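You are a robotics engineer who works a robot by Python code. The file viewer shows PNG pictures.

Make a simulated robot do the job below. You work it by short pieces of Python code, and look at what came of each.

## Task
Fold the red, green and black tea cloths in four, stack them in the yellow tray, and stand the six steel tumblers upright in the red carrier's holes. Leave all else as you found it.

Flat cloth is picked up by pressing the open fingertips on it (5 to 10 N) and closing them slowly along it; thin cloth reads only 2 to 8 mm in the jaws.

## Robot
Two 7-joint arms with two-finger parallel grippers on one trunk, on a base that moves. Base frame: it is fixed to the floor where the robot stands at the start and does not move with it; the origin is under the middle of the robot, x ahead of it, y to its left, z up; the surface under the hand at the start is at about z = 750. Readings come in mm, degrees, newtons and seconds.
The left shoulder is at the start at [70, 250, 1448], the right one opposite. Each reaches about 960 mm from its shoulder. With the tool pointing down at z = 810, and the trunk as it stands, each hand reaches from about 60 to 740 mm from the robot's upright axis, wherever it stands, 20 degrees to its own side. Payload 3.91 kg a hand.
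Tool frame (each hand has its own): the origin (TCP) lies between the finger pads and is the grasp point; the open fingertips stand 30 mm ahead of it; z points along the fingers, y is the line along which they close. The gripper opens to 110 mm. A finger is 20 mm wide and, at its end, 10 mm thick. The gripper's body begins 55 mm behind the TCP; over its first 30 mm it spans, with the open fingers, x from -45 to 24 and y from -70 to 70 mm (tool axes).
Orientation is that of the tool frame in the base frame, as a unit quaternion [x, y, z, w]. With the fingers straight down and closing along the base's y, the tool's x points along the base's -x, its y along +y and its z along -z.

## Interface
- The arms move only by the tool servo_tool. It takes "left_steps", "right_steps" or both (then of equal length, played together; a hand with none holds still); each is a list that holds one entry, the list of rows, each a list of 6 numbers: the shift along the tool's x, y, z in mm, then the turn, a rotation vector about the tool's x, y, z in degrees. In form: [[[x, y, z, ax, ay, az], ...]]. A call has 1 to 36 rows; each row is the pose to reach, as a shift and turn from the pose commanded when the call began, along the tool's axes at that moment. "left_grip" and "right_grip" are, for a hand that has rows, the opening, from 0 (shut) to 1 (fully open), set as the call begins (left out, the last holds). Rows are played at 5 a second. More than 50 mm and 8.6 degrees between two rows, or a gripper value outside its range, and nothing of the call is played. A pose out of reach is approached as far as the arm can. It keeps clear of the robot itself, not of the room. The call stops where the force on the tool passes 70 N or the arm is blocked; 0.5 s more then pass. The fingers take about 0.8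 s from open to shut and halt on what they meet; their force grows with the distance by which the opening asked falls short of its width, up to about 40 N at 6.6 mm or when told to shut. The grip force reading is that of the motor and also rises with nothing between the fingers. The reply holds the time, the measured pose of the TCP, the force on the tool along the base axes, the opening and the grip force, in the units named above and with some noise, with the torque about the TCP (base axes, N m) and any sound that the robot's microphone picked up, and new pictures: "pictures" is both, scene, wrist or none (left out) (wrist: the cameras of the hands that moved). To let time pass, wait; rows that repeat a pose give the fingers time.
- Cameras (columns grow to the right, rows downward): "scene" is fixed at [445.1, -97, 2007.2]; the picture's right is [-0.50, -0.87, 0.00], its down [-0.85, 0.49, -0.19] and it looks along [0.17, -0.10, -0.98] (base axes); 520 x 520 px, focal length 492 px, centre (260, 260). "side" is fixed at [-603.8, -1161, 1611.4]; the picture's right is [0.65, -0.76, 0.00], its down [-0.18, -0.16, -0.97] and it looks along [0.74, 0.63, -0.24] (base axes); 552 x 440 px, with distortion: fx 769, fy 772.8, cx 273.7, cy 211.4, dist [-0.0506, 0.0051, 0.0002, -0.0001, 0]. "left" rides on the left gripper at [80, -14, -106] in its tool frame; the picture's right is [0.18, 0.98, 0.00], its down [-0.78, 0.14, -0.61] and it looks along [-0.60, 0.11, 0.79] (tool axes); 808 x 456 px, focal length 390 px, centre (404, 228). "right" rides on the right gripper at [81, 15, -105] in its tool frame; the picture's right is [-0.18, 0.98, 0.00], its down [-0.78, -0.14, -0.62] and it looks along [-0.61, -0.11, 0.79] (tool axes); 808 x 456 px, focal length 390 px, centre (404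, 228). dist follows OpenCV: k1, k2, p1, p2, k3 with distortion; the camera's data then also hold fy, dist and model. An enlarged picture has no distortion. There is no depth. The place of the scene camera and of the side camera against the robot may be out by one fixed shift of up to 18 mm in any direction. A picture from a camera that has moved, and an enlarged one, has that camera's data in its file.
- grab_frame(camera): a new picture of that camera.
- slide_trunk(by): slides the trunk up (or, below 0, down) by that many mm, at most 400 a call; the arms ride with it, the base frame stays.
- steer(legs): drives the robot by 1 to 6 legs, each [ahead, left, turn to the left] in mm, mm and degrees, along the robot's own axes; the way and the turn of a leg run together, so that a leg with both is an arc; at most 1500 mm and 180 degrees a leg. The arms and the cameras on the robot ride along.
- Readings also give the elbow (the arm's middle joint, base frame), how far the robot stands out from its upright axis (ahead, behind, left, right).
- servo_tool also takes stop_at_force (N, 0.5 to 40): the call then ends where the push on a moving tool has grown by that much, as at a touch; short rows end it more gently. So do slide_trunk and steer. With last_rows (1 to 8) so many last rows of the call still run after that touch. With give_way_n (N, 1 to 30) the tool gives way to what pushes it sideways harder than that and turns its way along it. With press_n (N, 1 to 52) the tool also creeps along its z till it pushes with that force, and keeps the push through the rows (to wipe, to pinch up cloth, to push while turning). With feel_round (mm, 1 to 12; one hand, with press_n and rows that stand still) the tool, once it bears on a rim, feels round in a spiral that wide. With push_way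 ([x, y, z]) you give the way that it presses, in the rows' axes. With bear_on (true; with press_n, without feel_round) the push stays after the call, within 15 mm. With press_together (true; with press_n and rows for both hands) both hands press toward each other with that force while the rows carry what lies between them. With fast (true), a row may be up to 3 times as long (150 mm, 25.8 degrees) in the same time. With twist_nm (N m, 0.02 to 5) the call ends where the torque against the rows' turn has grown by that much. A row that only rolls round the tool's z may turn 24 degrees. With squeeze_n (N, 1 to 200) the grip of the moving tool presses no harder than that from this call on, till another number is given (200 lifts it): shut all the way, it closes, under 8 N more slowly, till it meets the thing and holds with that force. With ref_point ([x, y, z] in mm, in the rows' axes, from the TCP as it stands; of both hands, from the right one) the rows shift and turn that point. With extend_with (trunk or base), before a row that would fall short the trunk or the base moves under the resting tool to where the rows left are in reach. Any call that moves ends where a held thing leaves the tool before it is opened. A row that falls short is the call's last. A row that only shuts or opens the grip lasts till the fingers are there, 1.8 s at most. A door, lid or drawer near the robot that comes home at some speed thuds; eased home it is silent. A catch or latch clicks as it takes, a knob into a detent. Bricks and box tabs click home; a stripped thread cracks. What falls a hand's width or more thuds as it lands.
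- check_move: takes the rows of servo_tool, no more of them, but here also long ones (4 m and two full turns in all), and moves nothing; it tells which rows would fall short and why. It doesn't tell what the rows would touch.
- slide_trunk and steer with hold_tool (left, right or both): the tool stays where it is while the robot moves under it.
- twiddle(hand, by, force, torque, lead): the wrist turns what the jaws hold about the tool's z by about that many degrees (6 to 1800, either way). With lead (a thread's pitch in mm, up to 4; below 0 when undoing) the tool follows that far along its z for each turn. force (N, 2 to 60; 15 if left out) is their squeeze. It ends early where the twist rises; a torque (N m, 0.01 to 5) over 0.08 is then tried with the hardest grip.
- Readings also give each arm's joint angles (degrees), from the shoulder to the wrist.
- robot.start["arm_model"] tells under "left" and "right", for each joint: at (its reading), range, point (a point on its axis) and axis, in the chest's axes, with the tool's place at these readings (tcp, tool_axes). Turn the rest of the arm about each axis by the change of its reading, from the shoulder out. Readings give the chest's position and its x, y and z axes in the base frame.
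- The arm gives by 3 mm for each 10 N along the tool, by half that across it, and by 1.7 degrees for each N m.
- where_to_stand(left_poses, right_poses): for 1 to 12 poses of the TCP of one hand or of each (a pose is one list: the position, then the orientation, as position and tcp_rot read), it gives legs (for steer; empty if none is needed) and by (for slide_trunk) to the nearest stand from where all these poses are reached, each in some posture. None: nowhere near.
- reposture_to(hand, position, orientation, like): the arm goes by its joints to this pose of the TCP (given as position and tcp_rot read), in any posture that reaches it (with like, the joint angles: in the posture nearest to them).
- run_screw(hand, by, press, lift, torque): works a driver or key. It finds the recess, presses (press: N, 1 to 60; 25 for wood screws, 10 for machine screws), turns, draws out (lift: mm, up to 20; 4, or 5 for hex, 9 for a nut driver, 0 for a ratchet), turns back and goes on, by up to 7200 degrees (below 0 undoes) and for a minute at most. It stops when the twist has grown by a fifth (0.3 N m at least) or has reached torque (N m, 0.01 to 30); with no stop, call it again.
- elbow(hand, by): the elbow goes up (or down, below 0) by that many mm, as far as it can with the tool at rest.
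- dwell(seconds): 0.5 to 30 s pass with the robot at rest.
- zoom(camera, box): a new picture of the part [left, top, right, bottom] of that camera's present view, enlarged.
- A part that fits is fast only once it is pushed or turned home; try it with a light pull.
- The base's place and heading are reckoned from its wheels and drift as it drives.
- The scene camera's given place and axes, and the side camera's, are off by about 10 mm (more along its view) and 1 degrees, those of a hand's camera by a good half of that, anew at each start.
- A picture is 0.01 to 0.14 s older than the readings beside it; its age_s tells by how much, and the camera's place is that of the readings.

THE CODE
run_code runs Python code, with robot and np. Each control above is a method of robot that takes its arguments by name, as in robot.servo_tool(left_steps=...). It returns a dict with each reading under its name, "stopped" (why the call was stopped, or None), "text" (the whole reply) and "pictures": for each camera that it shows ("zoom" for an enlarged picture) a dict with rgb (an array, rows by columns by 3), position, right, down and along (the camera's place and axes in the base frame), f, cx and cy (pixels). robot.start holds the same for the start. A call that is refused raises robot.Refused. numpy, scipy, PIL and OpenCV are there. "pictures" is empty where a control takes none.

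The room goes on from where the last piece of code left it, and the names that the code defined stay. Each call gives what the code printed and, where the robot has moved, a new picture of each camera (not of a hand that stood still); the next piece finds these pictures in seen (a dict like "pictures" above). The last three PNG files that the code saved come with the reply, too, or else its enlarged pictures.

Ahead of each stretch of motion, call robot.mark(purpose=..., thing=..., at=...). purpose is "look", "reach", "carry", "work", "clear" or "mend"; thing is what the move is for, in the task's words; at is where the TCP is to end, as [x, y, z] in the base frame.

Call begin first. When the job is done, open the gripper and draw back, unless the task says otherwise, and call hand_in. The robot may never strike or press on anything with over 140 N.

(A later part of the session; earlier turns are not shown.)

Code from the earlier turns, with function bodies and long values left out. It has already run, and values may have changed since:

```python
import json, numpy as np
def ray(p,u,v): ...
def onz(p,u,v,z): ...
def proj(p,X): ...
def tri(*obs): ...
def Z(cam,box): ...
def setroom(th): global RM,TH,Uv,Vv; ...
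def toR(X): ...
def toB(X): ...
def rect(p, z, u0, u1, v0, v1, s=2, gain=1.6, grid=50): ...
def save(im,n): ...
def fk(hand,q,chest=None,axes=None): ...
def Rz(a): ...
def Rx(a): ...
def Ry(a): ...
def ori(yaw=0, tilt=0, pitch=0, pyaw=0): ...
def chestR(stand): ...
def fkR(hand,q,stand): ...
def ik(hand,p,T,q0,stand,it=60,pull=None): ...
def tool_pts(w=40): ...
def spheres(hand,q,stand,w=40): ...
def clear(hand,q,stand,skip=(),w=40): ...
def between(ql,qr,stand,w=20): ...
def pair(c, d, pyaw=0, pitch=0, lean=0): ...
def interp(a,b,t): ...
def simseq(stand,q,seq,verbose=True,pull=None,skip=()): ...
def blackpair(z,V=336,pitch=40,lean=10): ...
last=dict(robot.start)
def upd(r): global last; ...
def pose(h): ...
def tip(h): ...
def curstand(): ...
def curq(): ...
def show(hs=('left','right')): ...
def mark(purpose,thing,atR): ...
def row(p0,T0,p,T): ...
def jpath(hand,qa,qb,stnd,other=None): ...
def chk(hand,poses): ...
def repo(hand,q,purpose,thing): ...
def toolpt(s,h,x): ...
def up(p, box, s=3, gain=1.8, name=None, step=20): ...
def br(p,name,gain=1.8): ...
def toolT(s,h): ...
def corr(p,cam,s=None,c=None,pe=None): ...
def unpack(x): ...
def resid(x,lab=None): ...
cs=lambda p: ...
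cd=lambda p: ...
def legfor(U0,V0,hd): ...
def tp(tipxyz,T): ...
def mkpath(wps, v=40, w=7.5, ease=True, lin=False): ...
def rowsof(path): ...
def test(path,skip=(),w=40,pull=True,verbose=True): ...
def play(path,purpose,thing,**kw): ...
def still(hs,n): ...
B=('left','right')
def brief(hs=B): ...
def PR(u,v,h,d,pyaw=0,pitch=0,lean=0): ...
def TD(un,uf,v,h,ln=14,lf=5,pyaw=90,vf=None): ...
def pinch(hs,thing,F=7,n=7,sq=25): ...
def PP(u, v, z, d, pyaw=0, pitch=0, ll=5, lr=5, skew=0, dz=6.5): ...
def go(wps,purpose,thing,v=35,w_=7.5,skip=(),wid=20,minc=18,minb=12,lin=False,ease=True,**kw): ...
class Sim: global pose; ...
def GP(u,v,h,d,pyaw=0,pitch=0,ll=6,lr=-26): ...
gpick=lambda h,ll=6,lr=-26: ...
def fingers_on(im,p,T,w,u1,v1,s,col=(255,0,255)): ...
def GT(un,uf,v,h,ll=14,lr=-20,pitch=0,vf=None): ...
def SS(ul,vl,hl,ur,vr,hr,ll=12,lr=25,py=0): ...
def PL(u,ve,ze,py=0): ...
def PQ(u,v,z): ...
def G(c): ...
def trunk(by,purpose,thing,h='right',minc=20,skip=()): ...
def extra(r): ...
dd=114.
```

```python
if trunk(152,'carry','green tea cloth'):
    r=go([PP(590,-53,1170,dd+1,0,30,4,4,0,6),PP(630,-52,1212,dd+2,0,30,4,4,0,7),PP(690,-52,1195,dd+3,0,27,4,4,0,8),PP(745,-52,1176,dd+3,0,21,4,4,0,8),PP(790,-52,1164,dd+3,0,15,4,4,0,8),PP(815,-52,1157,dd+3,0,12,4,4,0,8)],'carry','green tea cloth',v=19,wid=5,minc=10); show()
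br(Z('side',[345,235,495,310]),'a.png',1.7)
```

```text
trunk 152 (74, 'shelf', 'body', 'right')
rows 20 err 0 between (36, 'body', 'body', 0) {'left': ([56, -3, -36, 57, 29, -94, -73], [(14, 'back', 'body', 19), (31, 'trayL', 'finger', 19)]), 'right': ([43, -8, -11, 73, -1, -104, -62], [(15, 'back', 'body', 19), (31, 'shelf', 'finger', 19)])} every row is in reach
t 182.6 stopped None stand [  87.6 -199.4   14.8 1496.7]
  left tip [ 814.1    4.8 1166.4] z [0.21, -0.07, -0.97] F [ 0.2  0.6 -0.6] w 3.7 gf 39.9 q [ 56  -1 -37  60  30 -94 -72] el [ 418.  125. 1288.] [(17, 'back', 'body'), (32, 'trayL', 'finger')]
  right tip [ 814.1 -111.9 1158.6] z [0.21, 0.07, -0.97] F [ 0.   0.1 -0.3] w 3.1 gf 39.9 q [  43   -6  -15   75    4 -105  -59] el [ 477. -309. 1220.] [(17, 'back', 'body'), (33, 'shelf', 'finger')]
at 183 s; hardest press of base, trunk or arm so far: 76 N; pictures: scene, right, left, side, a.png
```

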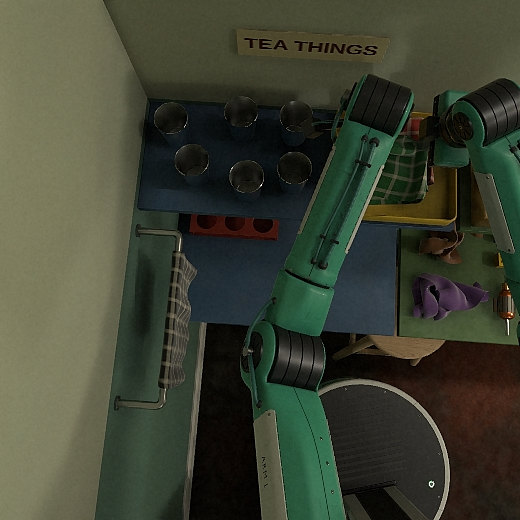

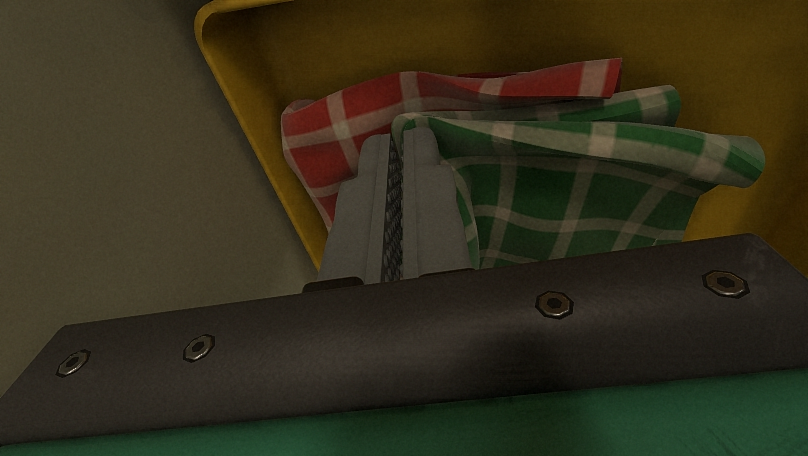

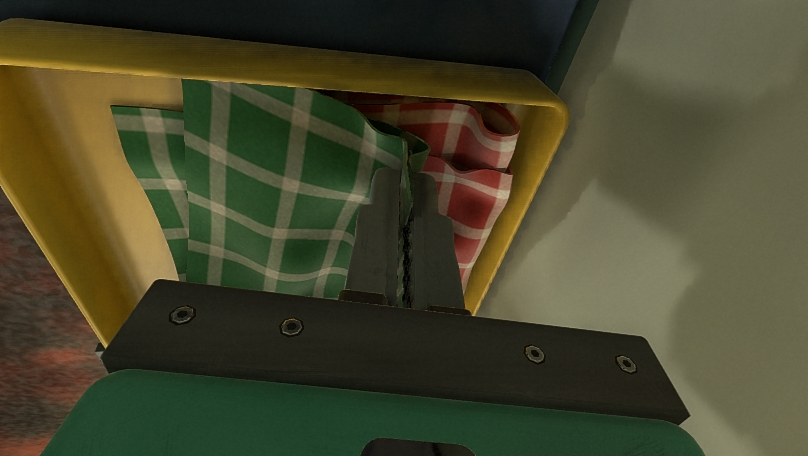

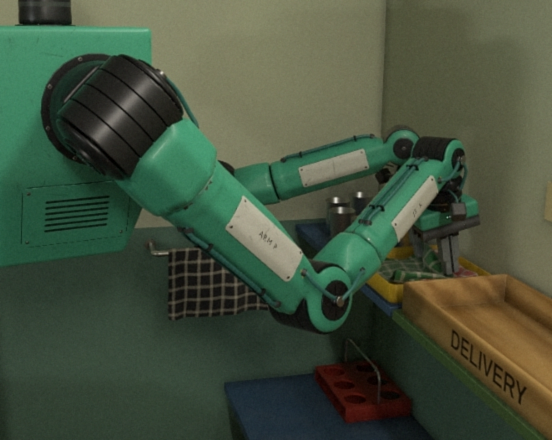

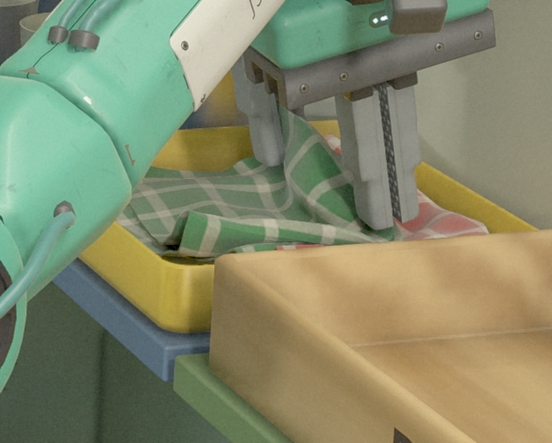

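```python
r=go([PP(822,-58,1147,dd+3,0,15,4,4,0,8)],'carry','green tea cloth',v=8,wid=5,minc=8); brief()
r=go([PP(823,-58,1149,dd+3,0,15,4,4,0,8),PP(832,-58,1157,dd+3,0,22,4,4,0,8),PP(848,-58,1165,dd+3,0,32,4,4,0,8),PP(846,-58,1185,dd+3,0,33,4,4,0,8),PP(822,-58,1212,dd+5,0,30,4,4,0,8)],'clear','green tea cloth',v=10,w_=4,wid=22,minc=6,left_grip=0.2,right_grip=0.2); show()
br(Z('side',[345,235,495,310]),'a.png',1.7)
```

```text
rows 2 err 0 between (41, 'body', 'body', 0) {'left': ([55, -2, -37, 59, 29, -90, -72], [(13, 'back', 'body', 1), (29, 'shelf', 'finger', 1)]), 'right': ([42, -5, -15, 75, 3, -101, -59], [(13, 'back', 'body', 1), (21, 'shelf', 'finger', 1)])} every row is in reach
   l tip[ 822.4    0.6 1155.1] F[0.  1.  0.1] w3.7 gf40.3 | r tip[ 821.9 -116.6 1147.6] F[-0.3 -0.3  1.3] w3.1 gf39.8 None
rows 12 err 0 between (40, 'body', 'body', 3) {'left': ([52, 3, -37, 76, 25, -87, -68], [(12, 'back', 'body', 0), (31, 'shelf', 'finger', 0)]), 'right': ([39, -3, -19, 88, -3, -99, -58], [(11, 'back', 'body', 0), (22, 'shelf', 'finger', 0)])} every row is in reach
t 186.4 stopped None stand [  86.7 -199.7   14.8 1498.3]
  left tip [ 821.6    2.5 1219.9] z [0.5, -0.08, -0.86] F [ 0.3  1.4 -0.1] w 21.8 gf 0.1 q [ 51   2 -36  77  25 -87 -69] el [ 393.  146. 1259.] [(34, 'back', 'finger'), (63, 'trayL', 'finger')]
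  right tip [ 821.9 -117.2 1211.9] z [0.5, 0.07, -0.86] F [0.1 0.4 0.1] w 22.1 gf 0.0 q [ 39  -4 -19  88  -4 -99 -58] el [ 463. -327. 1202.] [(34, 'back', 'finger'), (57, 'trayR', 'finger')]
at 186 s; hardest press of base, trunk or arm so far: 76 N; pictures: scene, right, left, side, a.png
```

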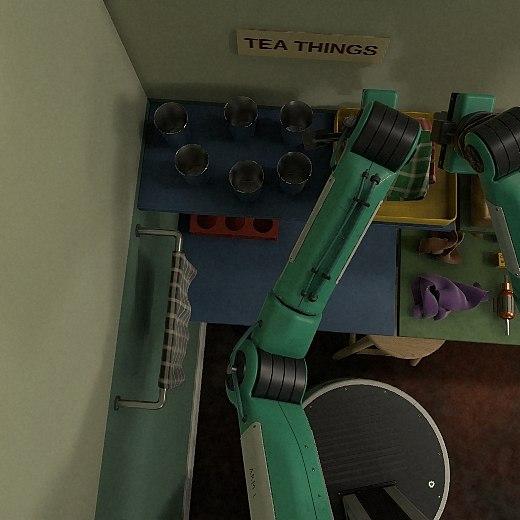

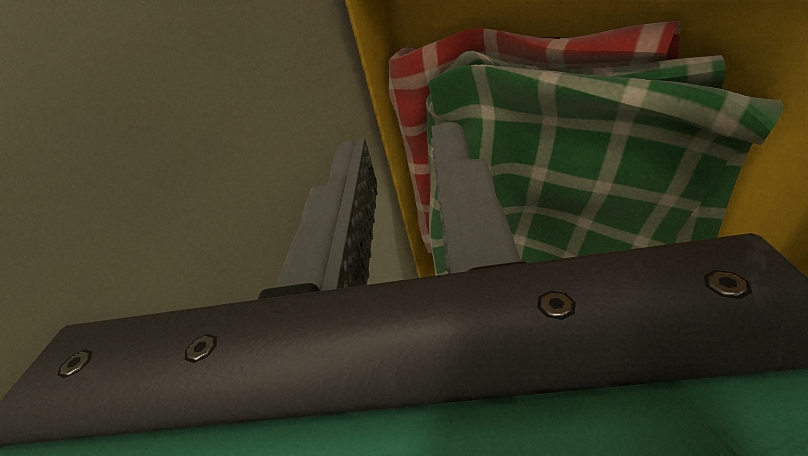

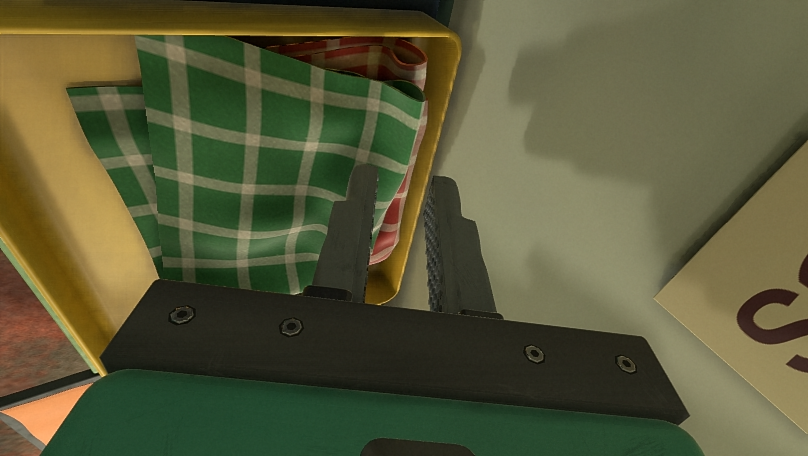

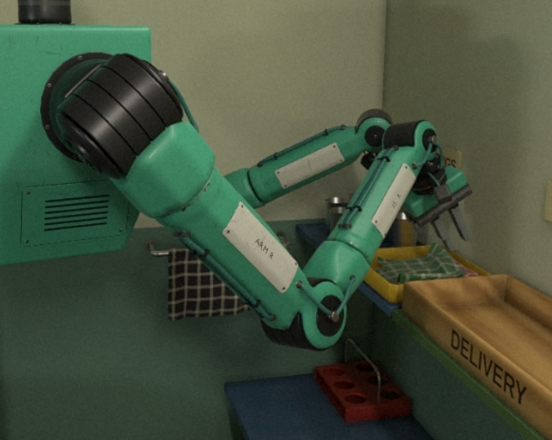

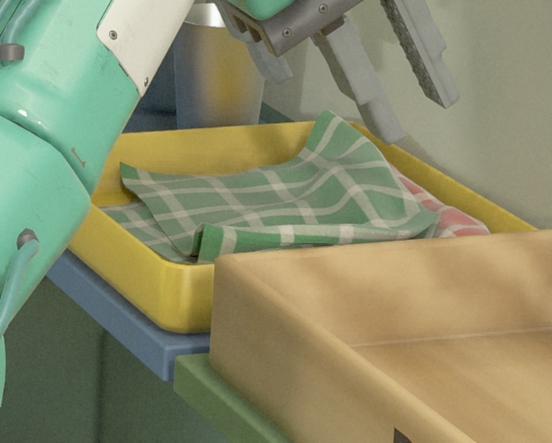

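```python
e1=Z('left',[230,10,500,190]); br(e1,'a.png',1.8); e2=Z('side',[405,238,465,286]); br(e2,'b.png',1.6)
L=corr(seen['left'],'left')
print(toR(tri((L,424,100),(cd(e2),225,62))[0]), toR(tri((L,137,37),(corr(Z('side',[345,235,495,310]),'side'),120,163))[0]))
br(e1,'a.png',1.8)
```

```text
[ 843.3   25.  1178. ] [ 736.5   41.  1152. ]
at 186 s; hardest press of base, trunk or arm so far: 76 N; pictures: b.png, a.png
```

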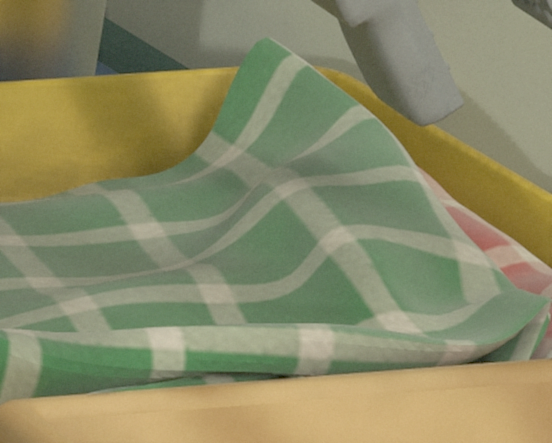

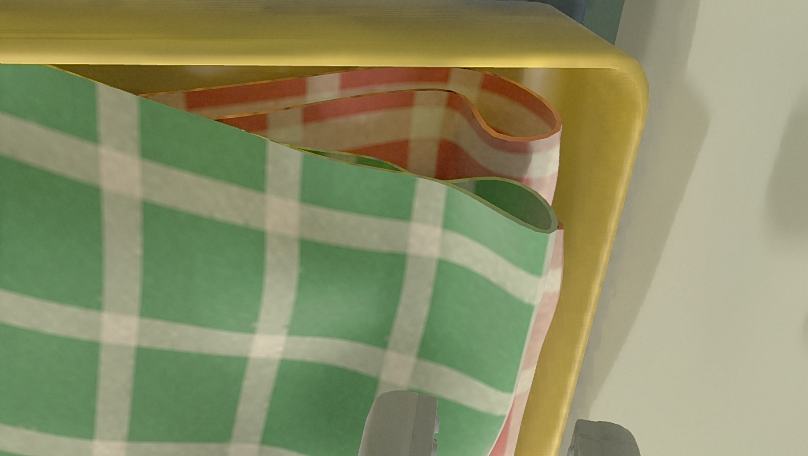

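```python
Tl=ori(-90,2,28)
r=go([{'left':tp((838,10,1205),Tl)},{'left':tp((845,13,1180),Tl)},{'left':tp((846,13,1162),Tl)}],'work','green tea cloth',v=16,wid=10,minc=6,left_grip=0.03)
r=go([{'left':tp((846,13,1140),Tl)}],'work','green tea cloth',v=5,wid=4,minc=3,stop_at_force=5,ease=False); brief(('left',))
r=go([{'left':tp((845,12,1170),Tl)},{'left':tp((815,5,1215),ori(-90,4,30))}],'clear','green tea cloth',v=25,wid=4,minc=3); brief(('left',))
br(Z('side',[345,235,495,310]),'a.png',1.7); br(Z('left',[230,10,500,190]),'b.png',1.8)
```

```text
rows 6 err 0 between (44, 'body', 'body', 0) {'left': ([52, 0, -38, 65, 23, -80, -71], [(13, 'back', 'body', 5), (24, 'trayL', 'finger', 5)])} every row is in reach
rows 5 err 0 between (54, 'body', 'body', 0) {'left': ([51, 0, -38, 63, 22, -78, -71], [(12, 'shelf', 'finger', 4), (13, 'back', 'body', 4)])} every row is in reach
STOPPED stopped in row 5 (left hand): the force on the tool changed by as much as was asked; the commanded pose now lies on the row's line, as far along as the tool got
   stopped in row 5 (left hand) : the force on the tool changed by as much as was asked; the commanded pose now lies on the row's line, as far along as the tool got
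   l tip[ 846.4   12.7 1153. ] F[0.2 1.2 2. ] w3.1 gf0.1 stopped in row 5 (left hand): the force on the tool changed by as much as was asked; the commanded pose now lies on the row's line, as far along as the tool got
rows 4 err 0 between (44, 'body', 'body', 3) {'left': ([50, 3, -37, 78, 24, -87, -68], [(14, 'back', 'body', 0), (25, 'trayL', 'finger', 0)])} every row is in reach
   l tip[ 813.9    5.3 1214.2] F[ 0.2  1.3 -0.1] w3.1 gf0.1 None
at 191 s; hardest press of base, trunk or arm so far: 76 N; pictures: scene, left, side, a.png, b.png
```

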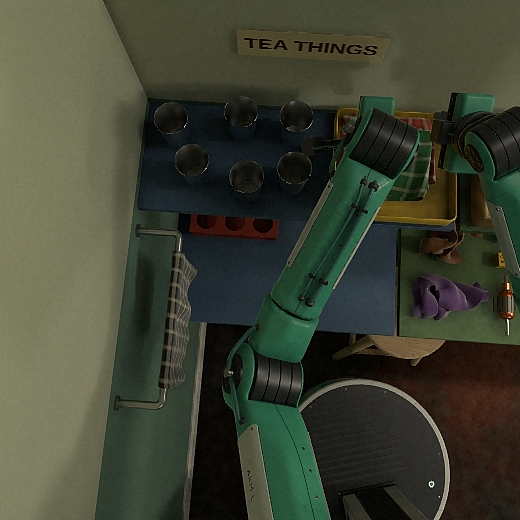

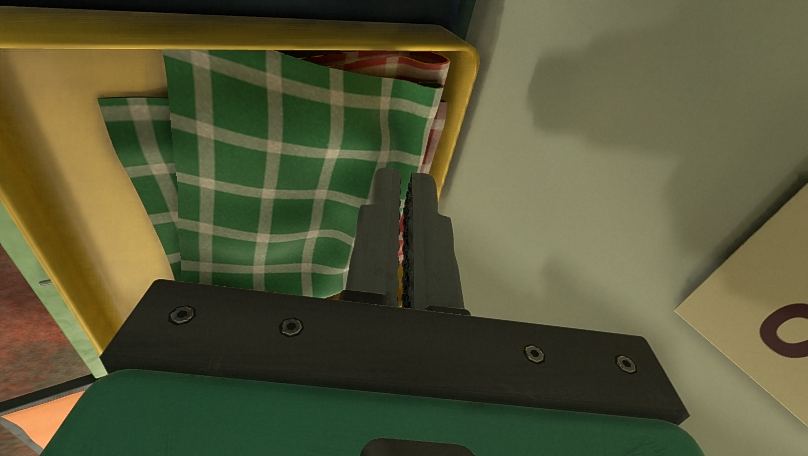

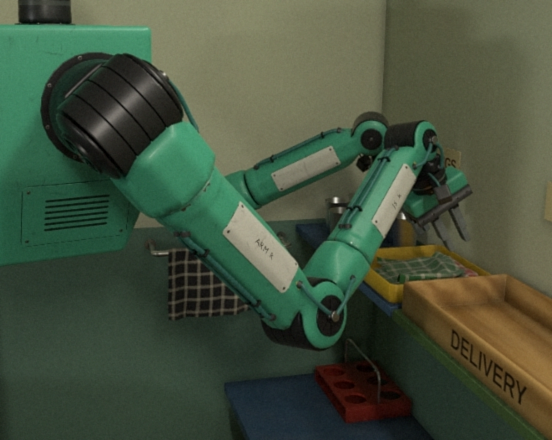

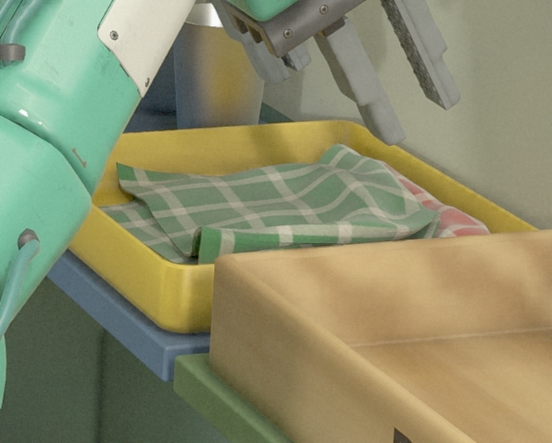

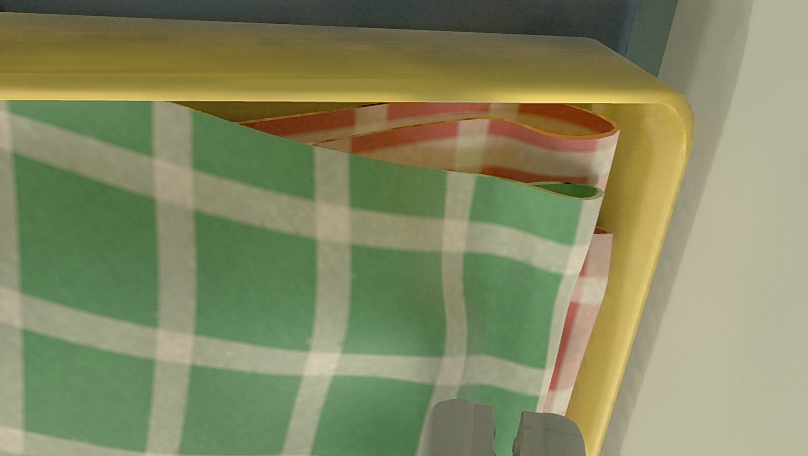

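```python
RV,RZ=319.5,1099.
def BK(a,ph=45,un=379,uf=582,ll=0,lr=-15,dl=(0,0),dr=(0,0)):
    # a: how far the fingertips stand past the rail's axis
    out={}
    for h,s,u,ln,d in(('left',1,un,ll,dl),('right',-1,uf,lr,dr)):
        T=ori(-90*s,ln,ph,90); zc=Rx(ph)@np.array([0,0,-1.])
        out[h]=tp(np.array([u,RV+d[0],RZ+d[1]])+a*zc,T)
    return out
print(BK(0)['left'][1][:,2],Rx(45)@np.array([0,0,-1.]))
for ph in(45,55):
    s=Sim()
    s.go('out',[PP(700,-50,1225,135,5,32,3,0),PP(590,30,1220,180,35,38,0,-5),PP(510,160,1200,200,68,ph,0,-12),BK(-55,ph)],wid=40)
    s.go('in',[BK(8,ph)],skip=('rail','black'),wid=40)
    s.go('off',[BK(-35,ph),PP(490,190,1110,203,80,38,0,-13),PP(490,80,1075,203,50,28,0,-10)],skip=('rail','black'))
    s.trunk(-150)
    s.go('front',[GP(455,-10,160,203,15,12,0,-4),GP(440,-33,110,203,0,4,0,0)])
```

```text
[ 0.   0.7 -0.7] [ 0.   0.7 -0.7]
out rows 18 err 0 between (44, 'body', 'body', 0) lim (2, 'l', 6, 6)
     l [  83   54 -122  130   45 -107   70] el [ 243.  428. 1459.] [(-62, 'lwall', 'upper', 13), (121, 'black', 'finger', 13)]
     r [ 40 -19 -55  66  19 -57 -99] el [ 418. -218. 1220.] [(35, 'black', 'finger', 17), (44, 'tumblers', 'cam', 17)]
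in rows 2 err 0 between (47, 'fore', 'fore', 0) lim (1, 'r', 2, 0)
     l [  81   58 -126  124   39  -99   66] el [ 220.  436. 1451.] [(-62, 'lwall', 'upper', 0), (247, 'shelf', 'body', 0)]
     r [ 51 -22 -73  48  30 -42 -87] el [ 451. -187. 1276.] [(36, 'tumblers', 'cam', 1), (53, 'lwall', 'finger', 1)]
off rows 10 err 0 between (52, 'fore', 'fore', 0) lim (4, 'r', 2, 0)
     l [  81   44 -127  134   33  -86   50] el [ 301.  395. 1440.] [(-62, 'lwall', 'upper', 0), (246, 'shelf', 'body', 0)]
     r [ 37   9 -70 102  14 -90 -50] el [ 466. -401. 1187.] [(36, 'tumblers', 'cam', 0), (71, 'lwall', 'finger', 0)]
trunk 1348 (-59, 'lwall', 'upper', 'left') [array([412., 145., 932.]), array([568.,  15., 925.])]
front rows 9 err 0 between (77, 'fore', 'fore', 0) lim (3, 'r', 6, 5)
     l [  86   33 -134  118   56  -52   -6] el [ 364.  349. 1313.] [(-59, 'lwall', 'upper', 0), (74, 'black', 'fore', 0)]
     r [  12   14  -55  115   15 -108  -16] el [ 329. -478.  969.] [(88, 'shelf', 'cam', 0), (102, 'trayF', 'cam', 0)]
out rows 19 err 0 between (44, 'body', 'body', 0) lim (2, 'l', 6, 6)
     l [  90   40 -138  127   51 -108   84] el [ 328.  382. 1485.] [(-46, 'lwall', 'upper', 10), (186, 'tumblers', 'finger', 10)]
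     r [ 37 -14 -57  70  21 -45 -96] el [ 421. -252. 1201.] [(36, 'black', 'finger', 18), (37, 'tumblers', 'cam', 18)]
in rows 2 err 0 between (46, 'fore', 'fore', 0) lim (1, 'r', 2, 1)
     l [  90   44 -143  122   44 -101   80] el [ 302.  399. 1481.] [(-62, 'lwall', 'upper', 1), (246, 'shelf', 'body', 1)]
     r [ 41 -22 -59  52  22 -34 -97] el [ 412. -201. 1229.] [(36, 'tumblers', 'cam', 1), (43, 'shelf', 'cam', 1)]
off rows 10 err 0 between (46, 'fore', 'fore', 0) lim (4, 'r', 2, 0)
     l [  91   38 -139  134   36  -80   59] el [ 342.  370. 1488.] [(-59, 'lwall', 'upper', 0), (246, 'shelf', 'body', 0)]
     r [ 24   2 -56 102   2 -92 -65] el [ 387. -376. 1140.] [(36, 'tumblers', 'cam', 0), (53, 'shelf', 'cam', 0)]
trunk 1348 (-34, 'lwall', 'upper', 'left') [array([412., 145., 932.]), array([568.,  15., 925.])]
front rows 9 err 0 between (77, 'fore', 'fore', 0) lim (1, 'l', 3, 8)
     l [  94   25 -146  118   56  -42    4] el [ 403.  307. 1360.] [(-33, 'lwall', 'upper', 0), (97, 'black', 'fore', 0)]
     r [  -1    3  -41  115   -2 -110  -35] el [ 229. -425.  949.] [(88, 'shelf', 'cam', 0), (102, 'trayF', 'cam', 0)]
at 191 s; hardest press of base, trunk or arm so far: 76 N; pictures: none, as the robot has not moved
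```

```python
for ph in(55,65):
    print('== pitch',ph); s=Sim()
    s.go('out',[PP(705,-50,1215,130,3,32,3,0),PP(610,-20,1165,160,20,40,0,-3),PP(540,90,1110,190,55,ph-5,0,-10),PP(490,200,1115,200,80,ph,0,-14),BK(-50,ph)],wid=40)
    s.go('in',[BK(8,ph)],skip=('rail','black'),wid=40)
    s.go('off',[BK(-35,ph),PP(490,190,1085,203,80,ph-8,0,-13),PP(490,80,1040,203,50,35,0,-10)],skip=('rail','black'))
print('== turn'); s=Sim()
s.go('out',[PP(705,-50,1215,130,3,32,3,0),PP(615,-50,1195,170,5,38,0,0)],wid=40)
s.st=(s.st[0],s.st[1],42,s.st[3]); print([(s.pose(h)[0]).round() for h in B],[clear(h,s.q[h],s.st) for h in B])
s.go('to',[BK(-50,45,lr=-8)],wid=40); s.go('in',[BK(8,45,lr=-8)],skip=('rail','black'),wid=40)
```

```text
== pitch 55
out rows 19 err 0 between (43, 'body', 'body', 1) lim (1, 'l', 6, 13)
     l [  -5   17  -18  127  -45 -114  -15] el [  42.  166. 1115.] [(33, 'black', 'finger', 18), (42, 'rail', 'finger', 18)]
     r [ 40 -13 -62  68  23 -43 -91] el [ 438. -254. 1212.] [(27, 'trayF', 'finger', 7), (49, 'shelf', 'finger', 7)]
in rows 2 err 0 between (47, 'fore', 'fore', 1) lim (2, 'r', 2, 1)
     l [  -8   20  -12  122  -39 -106  -11] el [  24.  183. 1122.] [(57, 'lwall', 'finger', 1), (246, 'shelf', 'body', 1)]
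     r [ 43 -21 -63  52  24 -34 -94] el [ 423. -204. 1235.] [(37, 'tumblers', 'cam', 0), (56, 'shelf', 'cam', 0)]
off rows 10 err 0 between (48, 'fore', 'fore', 0) lim (2, 'l', 6, 2)
     l [-12  20 -27 130 -20 -95 -26] el [  -3.  171. 1124.] [(78, 'lwall', 'finger', 0), (246, 'shelf', 'body', 0)]
     r [ 20   5 -56 101  -4 -80 -63] el [ 361. -402. 1126.] [(36, 'tumblers', 'cam', 0), (53, 'shelf', 'cam', 0)]
== pitch 65
out rows 19 err 0 between (43, 'body', 'body', 1) lim (1, 'l', 6, 17)
     l [  -5   21  -25  122  -53 -114   -9] el [  37.  184. 1121.] [(34, 'black', 'finger', 18), (42, 'rail', 'finger', 18)]
     r [ 42  -8 -70  69  21 -27 -80] el [ 457. -283. 1212.] [(28, 'trayF', 'finger', 7), (49, 'shelf', 'finger', 7)]
in rows 2 err 0 between (49, 'fore', 'fore', 1) lim (5, 'l', 6, 0)
     l [  -7   24  -20  118  -47 -107   -5] el [  22.  207. 1131.] [(60, 'lwall', 'finger', 1), (246, 'shelf', 'body', 1)]
     r [ 44 -17 -71  52  23 -20 -81] el [ 441. -224. 1234.] [(28, 'shelf', 'cam', 1), (37, 'tumblers', 'cam', 1)]
off rows 10 err 0 between (50, 'fore', 'fore', 0) lim (2, 'l', 6, 1)
     l [-10  23 -29 130 -19 -96 -23] el [   3.  190. 1129.] [(83, 'lwall', 'finger', 0), (246, 'shelf', 'body', 0)]
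     r [ 23   7 -60 101  -2 -80 -59] el [ 382. -409. 1135.] [(34, 'shelf', 'cam', 0), (36, 'tumblers', 'cam', 0)]
== turn
out rows 7 err 0 between (43, 'body', 'body', 1) lim (5, 'r', 6, 3)
     l [ 27  19 -39 123  12 -98 -53] el [ 241.  222. 1165.] [(48, 'trayF', 'finger', 3), (54, 'trayL', 'finger', 3)]
     r [  17    1  -36  122  -17 -108  -53] el [ 343. -383. 1122.] [(40, 'trayF', 'finger', 3), (54, 'trayR', 'finger', 3)]
[array([ 428.,  237., 1225.]), array([ 518.,   93., 1219.])] [[(90, 'lwall', 'upper'), (95, 'black', 'finger')], [(130, 'tumblers', 'finger'), (142, 'trayL', 'finger')]]
to rows 9 err 0 between (58, 'fore', 'fore', 3) lim (3, 'l', 6, 6)
     l [  17    5  -38  111  -34 -112  -21] el [  50.  136. 1120.] [(32, 'black', 'finger', 8), (42, 'rail', 'finger', 8)]
     r [ 33   8 -39  90  24 -65 -93] el [ 503. -219. 1174.] [(23, 'tumblers', 'cam', 8), (31, 'black', 'finger', 8)]
in rows 2 err 0 between (79, 'fore', 'fore', 1) lim (7, 'l', 6, 0)
     l [  16    8  -35  105  -30 -104  -19] el [  32.  147. 1120.] [(54, 'lwall', 'finger', 1), (246, 'shelf', 'body', 1)]
     r [ 35   4 -40  79  22 -58 -95] el [ 491. -188. 1179.] [(18, 'tumblers', 'cam', 0), (66, 'shelf', 'cam', 0)]
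at 191 s; hardest press of base, trunk or arm so far: 76 N; pictures: none, as the robot has not moved
```

```python
ph=55
WO=[PP(705,-50,1218,130,3,32,3,0),PP(605,-20,1165,160,18,40,4,-3),PP(535,85,1100,190,52,ph-5,9,-10),PP(490,195,1105,200,78,ph,12,-14),BK(-50,ph,ll=13)]
s=Sim(); s.go('out1',WO[:3],wid=40); s.go('out2',WO[3:],wid=40)
s.go('in',[BK(8,ph,ll=13)],skip=('rail','black'),wid=40)
s.go('off',[BK(-35,ph,ll=13),PP(490,190,1085,203,80,ph-8,12,-14),PP(490,80,1040,203,50,35,10,-12)],skip=('rail','black'))
s.trunk(-150)
s.go('front',[GP(455,-10,135,203,15,14,8,-8),GP(440,-33,100,203,0,4,6,-6)])
```

```text
out1 rows 12 err 0 between (43, 'body', 'body', 1) lim (5, 'r', 6, 3)
     l [ -4  28 -37 132 -28 -91 -17] el [  34.  227. 1138.] [(51, 'trayF', 'finger', 3), (56, 'trayL', 'finger', 3)]
     r [ 18   6 -51 105  -7 -67 -66] el [ 355. -411. 1124.] [(35, 'trayF', 'finger', 6), (61, 'shelf', 'finger', 6)]
out2 rows 8 err 0 between (94, 'body', 'body', 0) lim (10, 'l', 6, 7)
     l [ -11   28  -21  132  -36 -105   -5] el [  -4.  224. 1144.] [(32, 'black', 'finger', 7), (41, 'rail', 'finger', 7)]
     r [ 42 -12 -63  68  23 -42 -90] el [ 444. -256. 1216.] [(32, 'black', 'finger', 7), (37, 'tumblers', 'cam', 7)]
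in rows 2 err 0 between (97, 'fore', 'fore', 1) lim (3, 'r', 2, 1)
     l [-14  32 -16 127 -31 -97  -1] el [ -25.  243. 1160.] [(56, 'lwall', 'finger', 1), (268, 'shelf', 'body', 1)]
     r [ 43 -20 -64  52  24 -33 -92] el [ 428. -205. 1238.] [(37, 'tumblers', 'cam', 0), (56, 'shelf', 'cam', 0)]
off rows 10 err 0 between (97, 'fore', 'fore', 0) lim (5, 'r', 2, 0)
     l [-12  33 -30 132 -11 -85 -16] el [ -19.  246. 1160.] [(76, 'lwall', 'finger', 0), (268, 'shelf', 'body', 0)]
     r [ 21   5 -58 100  -6 -81 -61] el [ 367. -400. 1129.] [(36, 'tumblers', 'cam', 0), (53, 'shelf', 'cam', 0)]
trunk 1348 (89, 'shelf', 'cam', 'right') [array([412., 145., 897.]), array([568.,  15., 890.])]
front rows 9 err 0 between (105, 'body', 'body', 0) lim (2, 'r', 6, 6)
     l [ 11  34 -41 116  36 -93 -56] el [ 113.  287. 1019.] [(41, 'lwall', 'upper', 5), (94, 'black', 'cam', 5)]
     r [   1    1  -42  110   -6 -113  -35] el [ 232. -408.  949.] [(120, 'shelf', 'cam', 0), (137, 'trayF', 'cam', 0)]
at 191 s; hardest press of base, trunk or arm so far: 76 N; pictures: none, as the robot has not moved
```

```python
r=go(WO[:3],'reach','black tea cloth',wid=44,left_grip=0.42,right_grip=0.42); show()
br(Z('scene',[320,95,480,240]),'a.png',1.3)
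if r and toR(last['left_elbow'])[1]<262:
    r=go(WO[3:],'reach','black tea cloth',v=28,wid=46); show()
```

```text
rows 14 err 0 between (43, 'body', 'body', 1) {'left': ([-4, 28, -37, 132, -28, -91, -18], [(49, 'trayF', 'finger', 3), (56, 'trayL', 'finger', 3)]), 'right': ([18, 6, -51, 105, -7, -67, -66], [(34, 'trayF', 'finger', 8), (57, 'shelf', 'finger', 8)])} every row is in reach
t 195.3 stopped None stand [  83.3 -199.2   14.8 1498.9]
  left tip [ 461.8  145.6 1105.5] z [0.59, 0.49, -0.64] F [-0.5  1.1  1.4] w 46.2 gf 0.1 q [ -4  27 -36 132 -27 -90 -19] el [  29.  222. 1138.] [(112, 'lwall', 'upper'), (134, 'black', 'finger')]
  right tip [ 609.    26.9 1100.1] z [0.6, 0.49, -0.63] F [-0.1  0.4  0.2] w 46.2 gf 0.1 q [ 19   6 -51 105  -7 -67 -66] el [ 355. -414. 1125.] [(47, 'shelf', 'finger'), (54, 'trayF', 'finger')]
rows 10 err 0 between (94, 'body', 'body', 0) {'left': ([-11, 27, -21, 132, -37, -104, -6], [(34, 'black', 'finger', 9), (42, 'rail', 'finger', 9)]), 'right': ([42, -12, -64, 68, 24, -42, -89], [(34, 'black', 'finger', 9), (37, 'tumblers', 'cam', 9)])} every row is in reach
t 197.9 stopped None stand [  83.9 -198.3   14.8 1498.1]
  left tip [ 378.2  278.2 1127.8] z [0.23, 0.8, -0.56] F [-0.9  0.2  2. ] w 46.2 gf 0.1 q [ -12   24  -18  132  -39 -102   -9] el [ -13.  192. 1133.] [(30, 'black', 'finger'), (42, 'rail', 'finger')]
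  right tip [ 582.7  278.3 1127.2] z [0.26, 0.79, -0.56] F [0.  0.6 0.3] w 46.2 gf 0.1 q [ 42 -12 -64  68  24 -42 -90] el [ 442. -258. 1217.] [(30, 'black', 'finger'), (37, 'tumblers', 'cam')]
at 198 s; hardest press of base, trunk or arm so far: 76 N; pictures: scene, right, left, side, a.png
```

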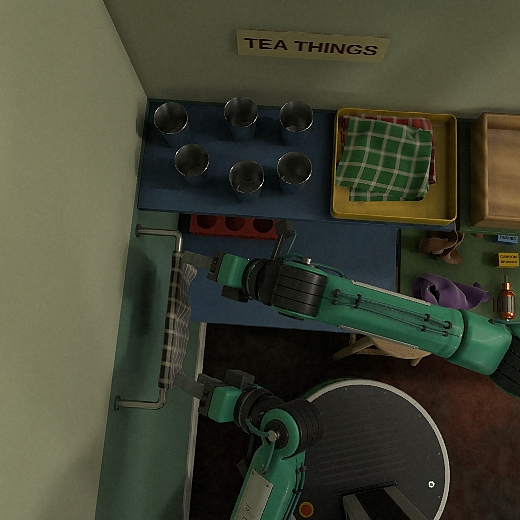

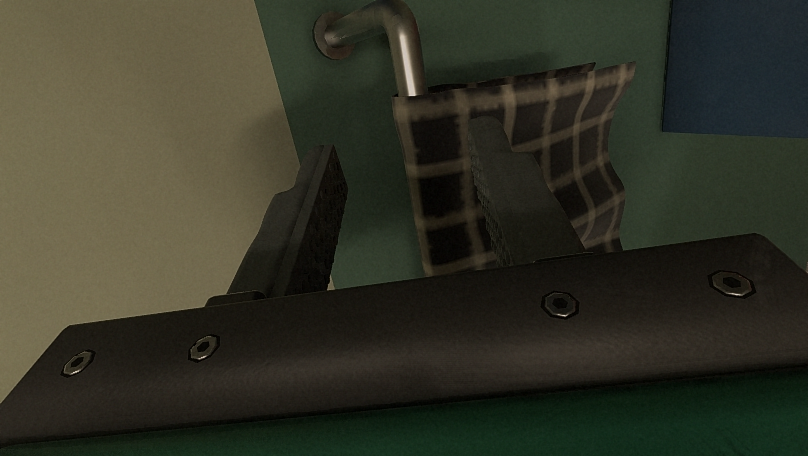

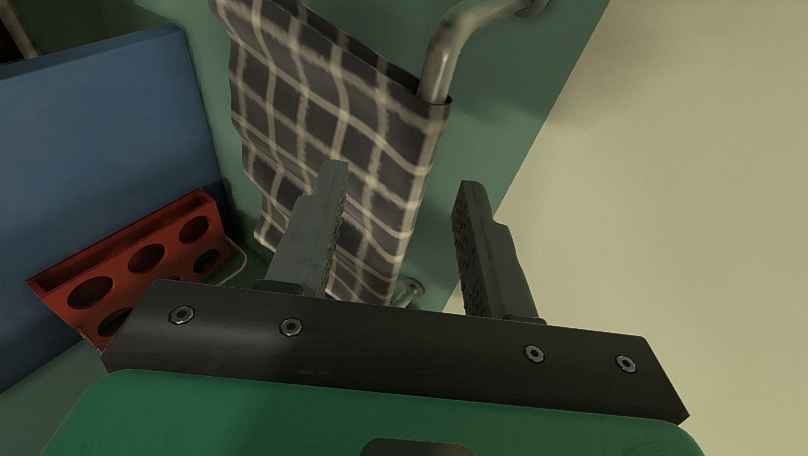

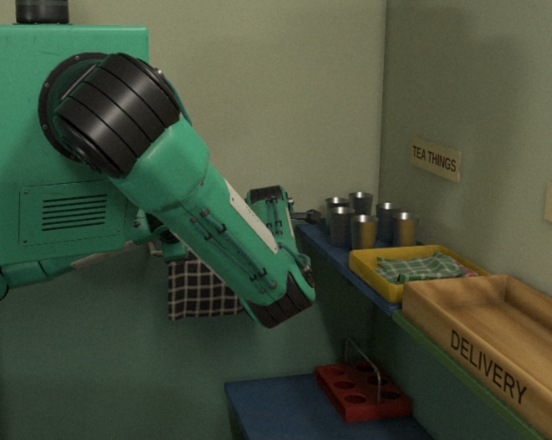

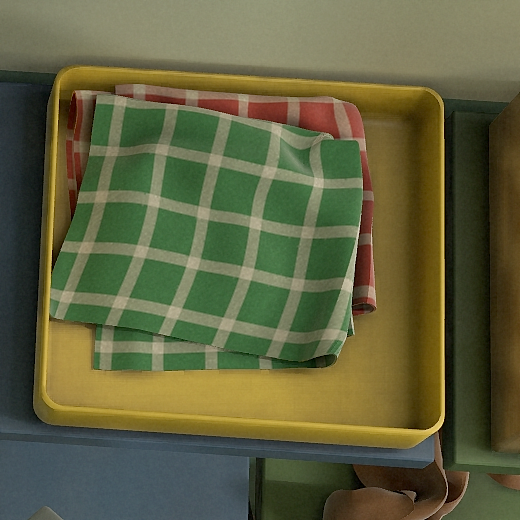

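```python
f1=Z('left',[340,0,560,140]); f2=Z('right',[350,0,660,140]); f3=Z('left',[190,0,470,130])
br(f1,'a.png',1.8); br(f2,'b.png',2.3); br(f3,'c.png',2.2)
```

```text
at 198 s; hardest press of base, trunk or arm so far: 76 N; pictures: a.png, b.png, c.png
```

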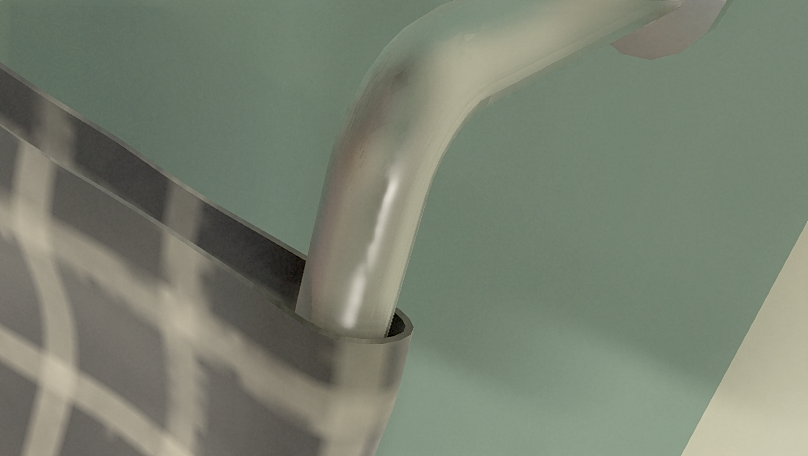

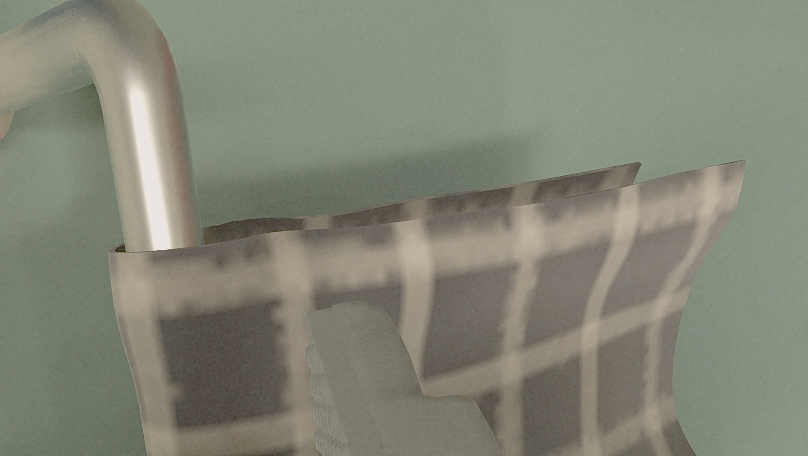

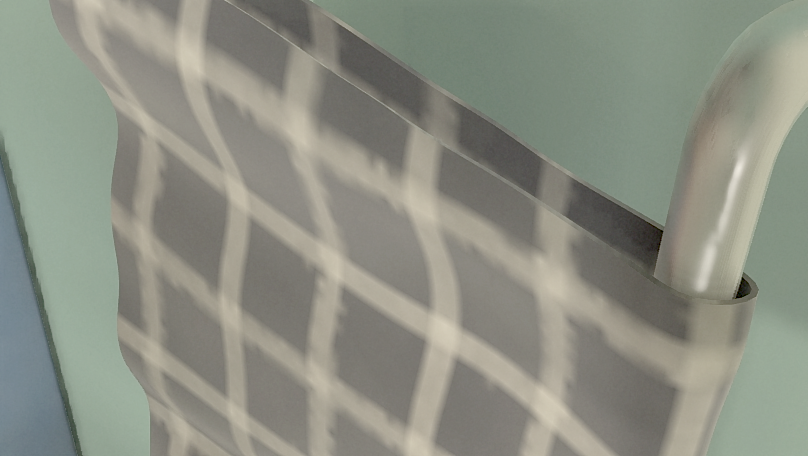

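```python
def railfit(p,e1,e2,r):
    # edges given as pixel lists; rail runs along U
    o=toR(p['position']); ang=[]
    for e in(e1,e2):
        a=[]
        for u,v in e:
            d=toR(ray(p,u,v)[1]); a.append(np.arctan2(d[2],d[1]))
        ang.append(np.mean(a))
    m=np.mean(ang); al=abs(ang[0]-ang[1])/2; D=r/np.sin(al)
    return np.array([o[1]+D*np.cos(m),o[2]+D*np.sin(m)]),round(D,1),round(np.degrees(m),1)
F1=corr(f1,'left'); F2=corr(f2,'right')
for r_ in(6,6.5,7,7.5,8): print(r_,railfit(F1,[(298,300),(321,200)],[(400,300),(425,200)],r_),railfit(F2,[(122,230),(104,120)],[(201,230),(186,120)],r_))
def onV(p,u,v,V):
    o,d=ray(p,u,v); o=toR(o); d=toR(d); return o+d*(V-o[1])/d[1]
def onU(p,u,v,U):
    o,d=ray(p,u,v); o=toR(o); d=toR(d); return o+d*(U-o[0])/d[0]
print('near edge',onV(F1,345,338,314),'far edge',onV(F2,160,250,314))
print('front corner',onV(F2,745,160,301),onV(F2,745,160,308),'back corner',[onV(F2,640,163,v_) for v_ in(310,320,330)],[onU(F2,640,163,u_) for u_ in(592,600)])
```

```text
6 (array([ 303.3, 1117.3]), np.float64(145.3), np.float64(-27.5)) (array([ 298.3, 1106.6]), np.float64(166.8), np.float64(-32.7))
6.5 (array([ 314. , 1111.7]), np.float64(157.4), np.float64(-27.5)) (array([ 310. , 1099.1]), np.float64(180.7), np.float64(-32.7))
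7 (array([ 324.8, 1106.1]), np.float64(169.5), np.float64(-27.5)) (array([ 321.7, 1091.6]), np.float64(194.6), np.float64(-32.7))
7.5 (array([ 335.5, 1100.5]), np.float64(181.6), np.float64(-27.5)) (array([ 333.4, 1084.1]), np.float64(208.5), np.float64(-32.7))
8 (array([ 346.2, 1094.9]), np.float64(193.7), np.float64(-27.5)) (array([ 345.1, 1076.6]), np.float64(222.4), np.float64(-32.7))
near edge [ 357.9  314.  1112.7] far edge [ 598.9  314.  1097.6]
front corner [588.7 301.  944.6] [587.5 308.  932.2] back corner [array([592.9, 310. , 970.2]), array([591.6, 320. , 955.3]), array([590.3, 330. , 940.4])] [array([592. , 316.9, 960. ]), array([ 600. ,  255.2, 1051.8])]
at 198 s; hardest press of base, trunk or arm so far: 76 N; pictures: none, as the robot has not moved
```

```python
DL=np.array([323-RV,1107-RZ]); DR=np.array([321-RV,1092-RZ])
BKK=lambda a:BK(a,55,376,584,13,-15,DL,DR)
r=go([BKK(-15),BKK(10)],'reach','black tea cloth',v=16,skip=('rail','black'),wid=46,lin=True); brief()
F0={h:toR(last[h+'_wrist_force']) for h in B}
br(Z('left',[300,80,520,204]),'a.png',1.8); br(Z('right',[290,50,510,174]),'b.png',2.3)
mark('work','black tea cloth',pose('right')[0])
r=upd(robot.servo_tool(**still(B,8),left_grip=0,right_grip=0,squeeze_n=8)); brief()
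for h in B: print(h,pose(h)[1].T@(toR(last[h+'_wrist_force'])-F0[h]))
```

```text
rows 6 err 0 between (102, 'fore', 'fore', 0) {'left': ([-15, 27, -12, 128, -33, -95, -6], [(49, 'lwall', 'finger', 5), (271, 'shelf', 'body', 5)]), 'right': ([44, -21, -65, 49, 25, -31, -93], [(35, 'shelf', 'cam', 5), (35, 'tumblers', 'cam', 5)])} every row is in reach
   l tip[ 377.   331.1 1101.7] F[-0.8  0.1  2. ] w46.2 gf0.0 | r tip[ 583.9  329.5 1086.7] F[-0.4  0.4 -0.1] w46.2 gf0.1 None
   l tip[ 376.4  331.1 1101.6] F[-0.1 -0.9  2.4] w16.7 gf10.3 | r tip[ 583.9  329.9 1087. ] F[-0.2  1.6  2.9] w16.7 gf6.2 None
left [-0.9 -0.2 -0.9]
right [ 0.3 -3.1 -0.7]
at 206 s; hardest press of base, trunk or arm so far: 76 N; pictures: scene, right, left, side, a.png, b.png
```

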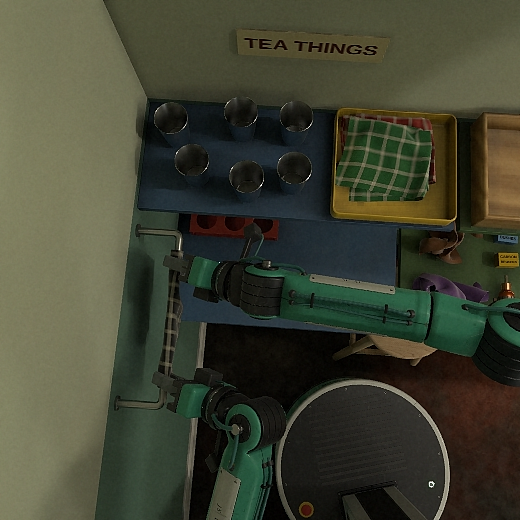

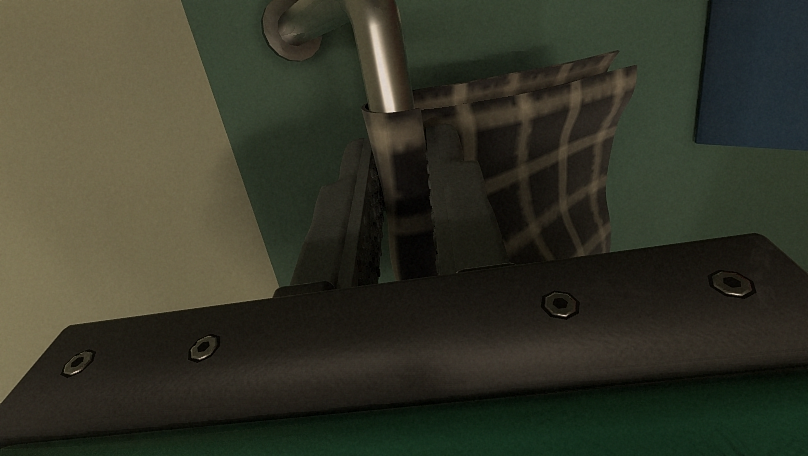

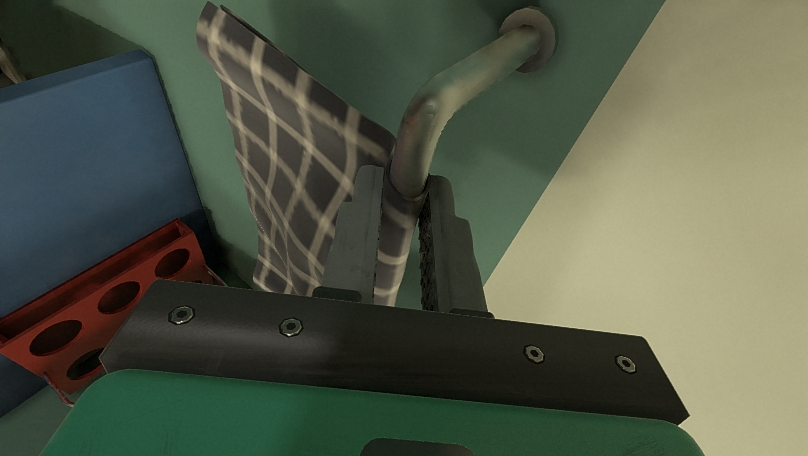

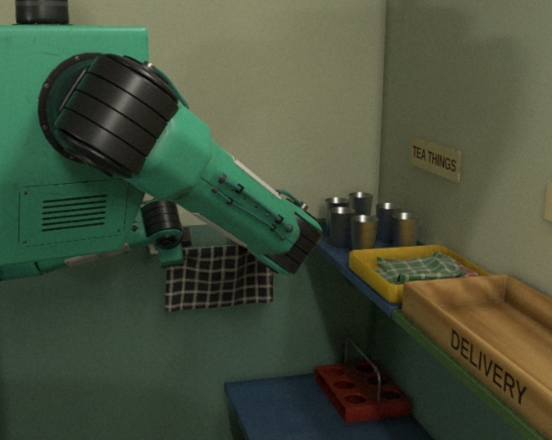

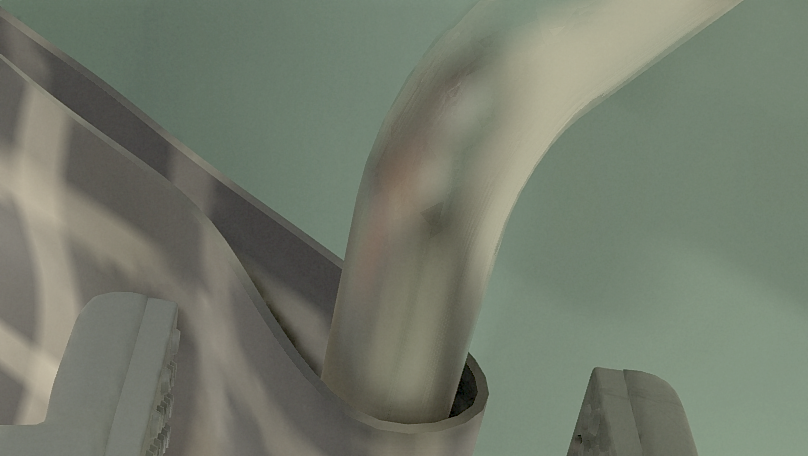

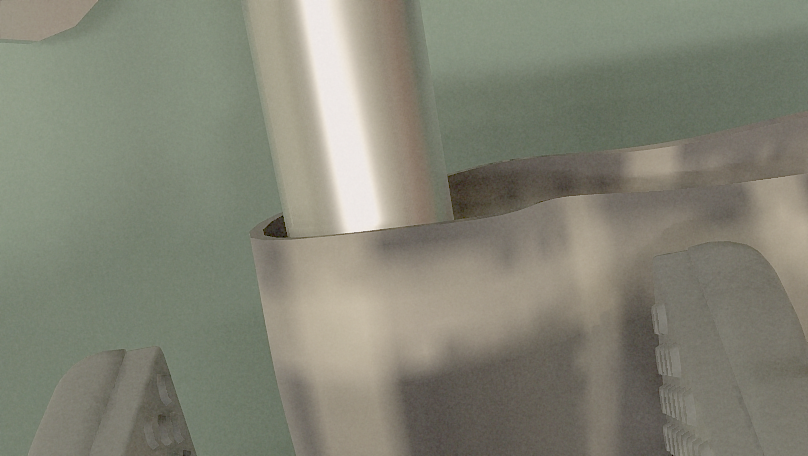

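```python
zc=Rx(55)@np.array([0,0,-1.])
def back(xs,**kw):
    rows={}
    for h in B:
        p,T=pose(h); rows[h+'_steps']=[[row(p,T,p-zc*x+(T[:,1]*(-0.4) if h=='right' and kw.get('first') else 0),T) for x in xs]]
    kw.pop('first',None)
    return upd(robot.servo_tool(**rows,**kw))
mark('work','black tea cloth',pose('right')[0]-zc*26)
r=back([2,4,6,8,10,12,14,16,18,20,22,24,26],first=True); extra(r); brief()
br(Z('left',[300,80,520,204]),'a.png',1.8); br(Z('right',[290,50,510,174]),'b.png',2.3)
```

```text
l tip[ 377.   310.1 1117. ] F[-0.9 -0.1  2.1] w2.7 gf30.9 | r tip[ 583.4  308.  1101.6] F[0.1 0.2 0.8] w6.8 gf6.4 None
at 210 s; hardest press of base, trunk or arm so far: 76 N; pictures: scene, right, left, side, a.png, b.png
```

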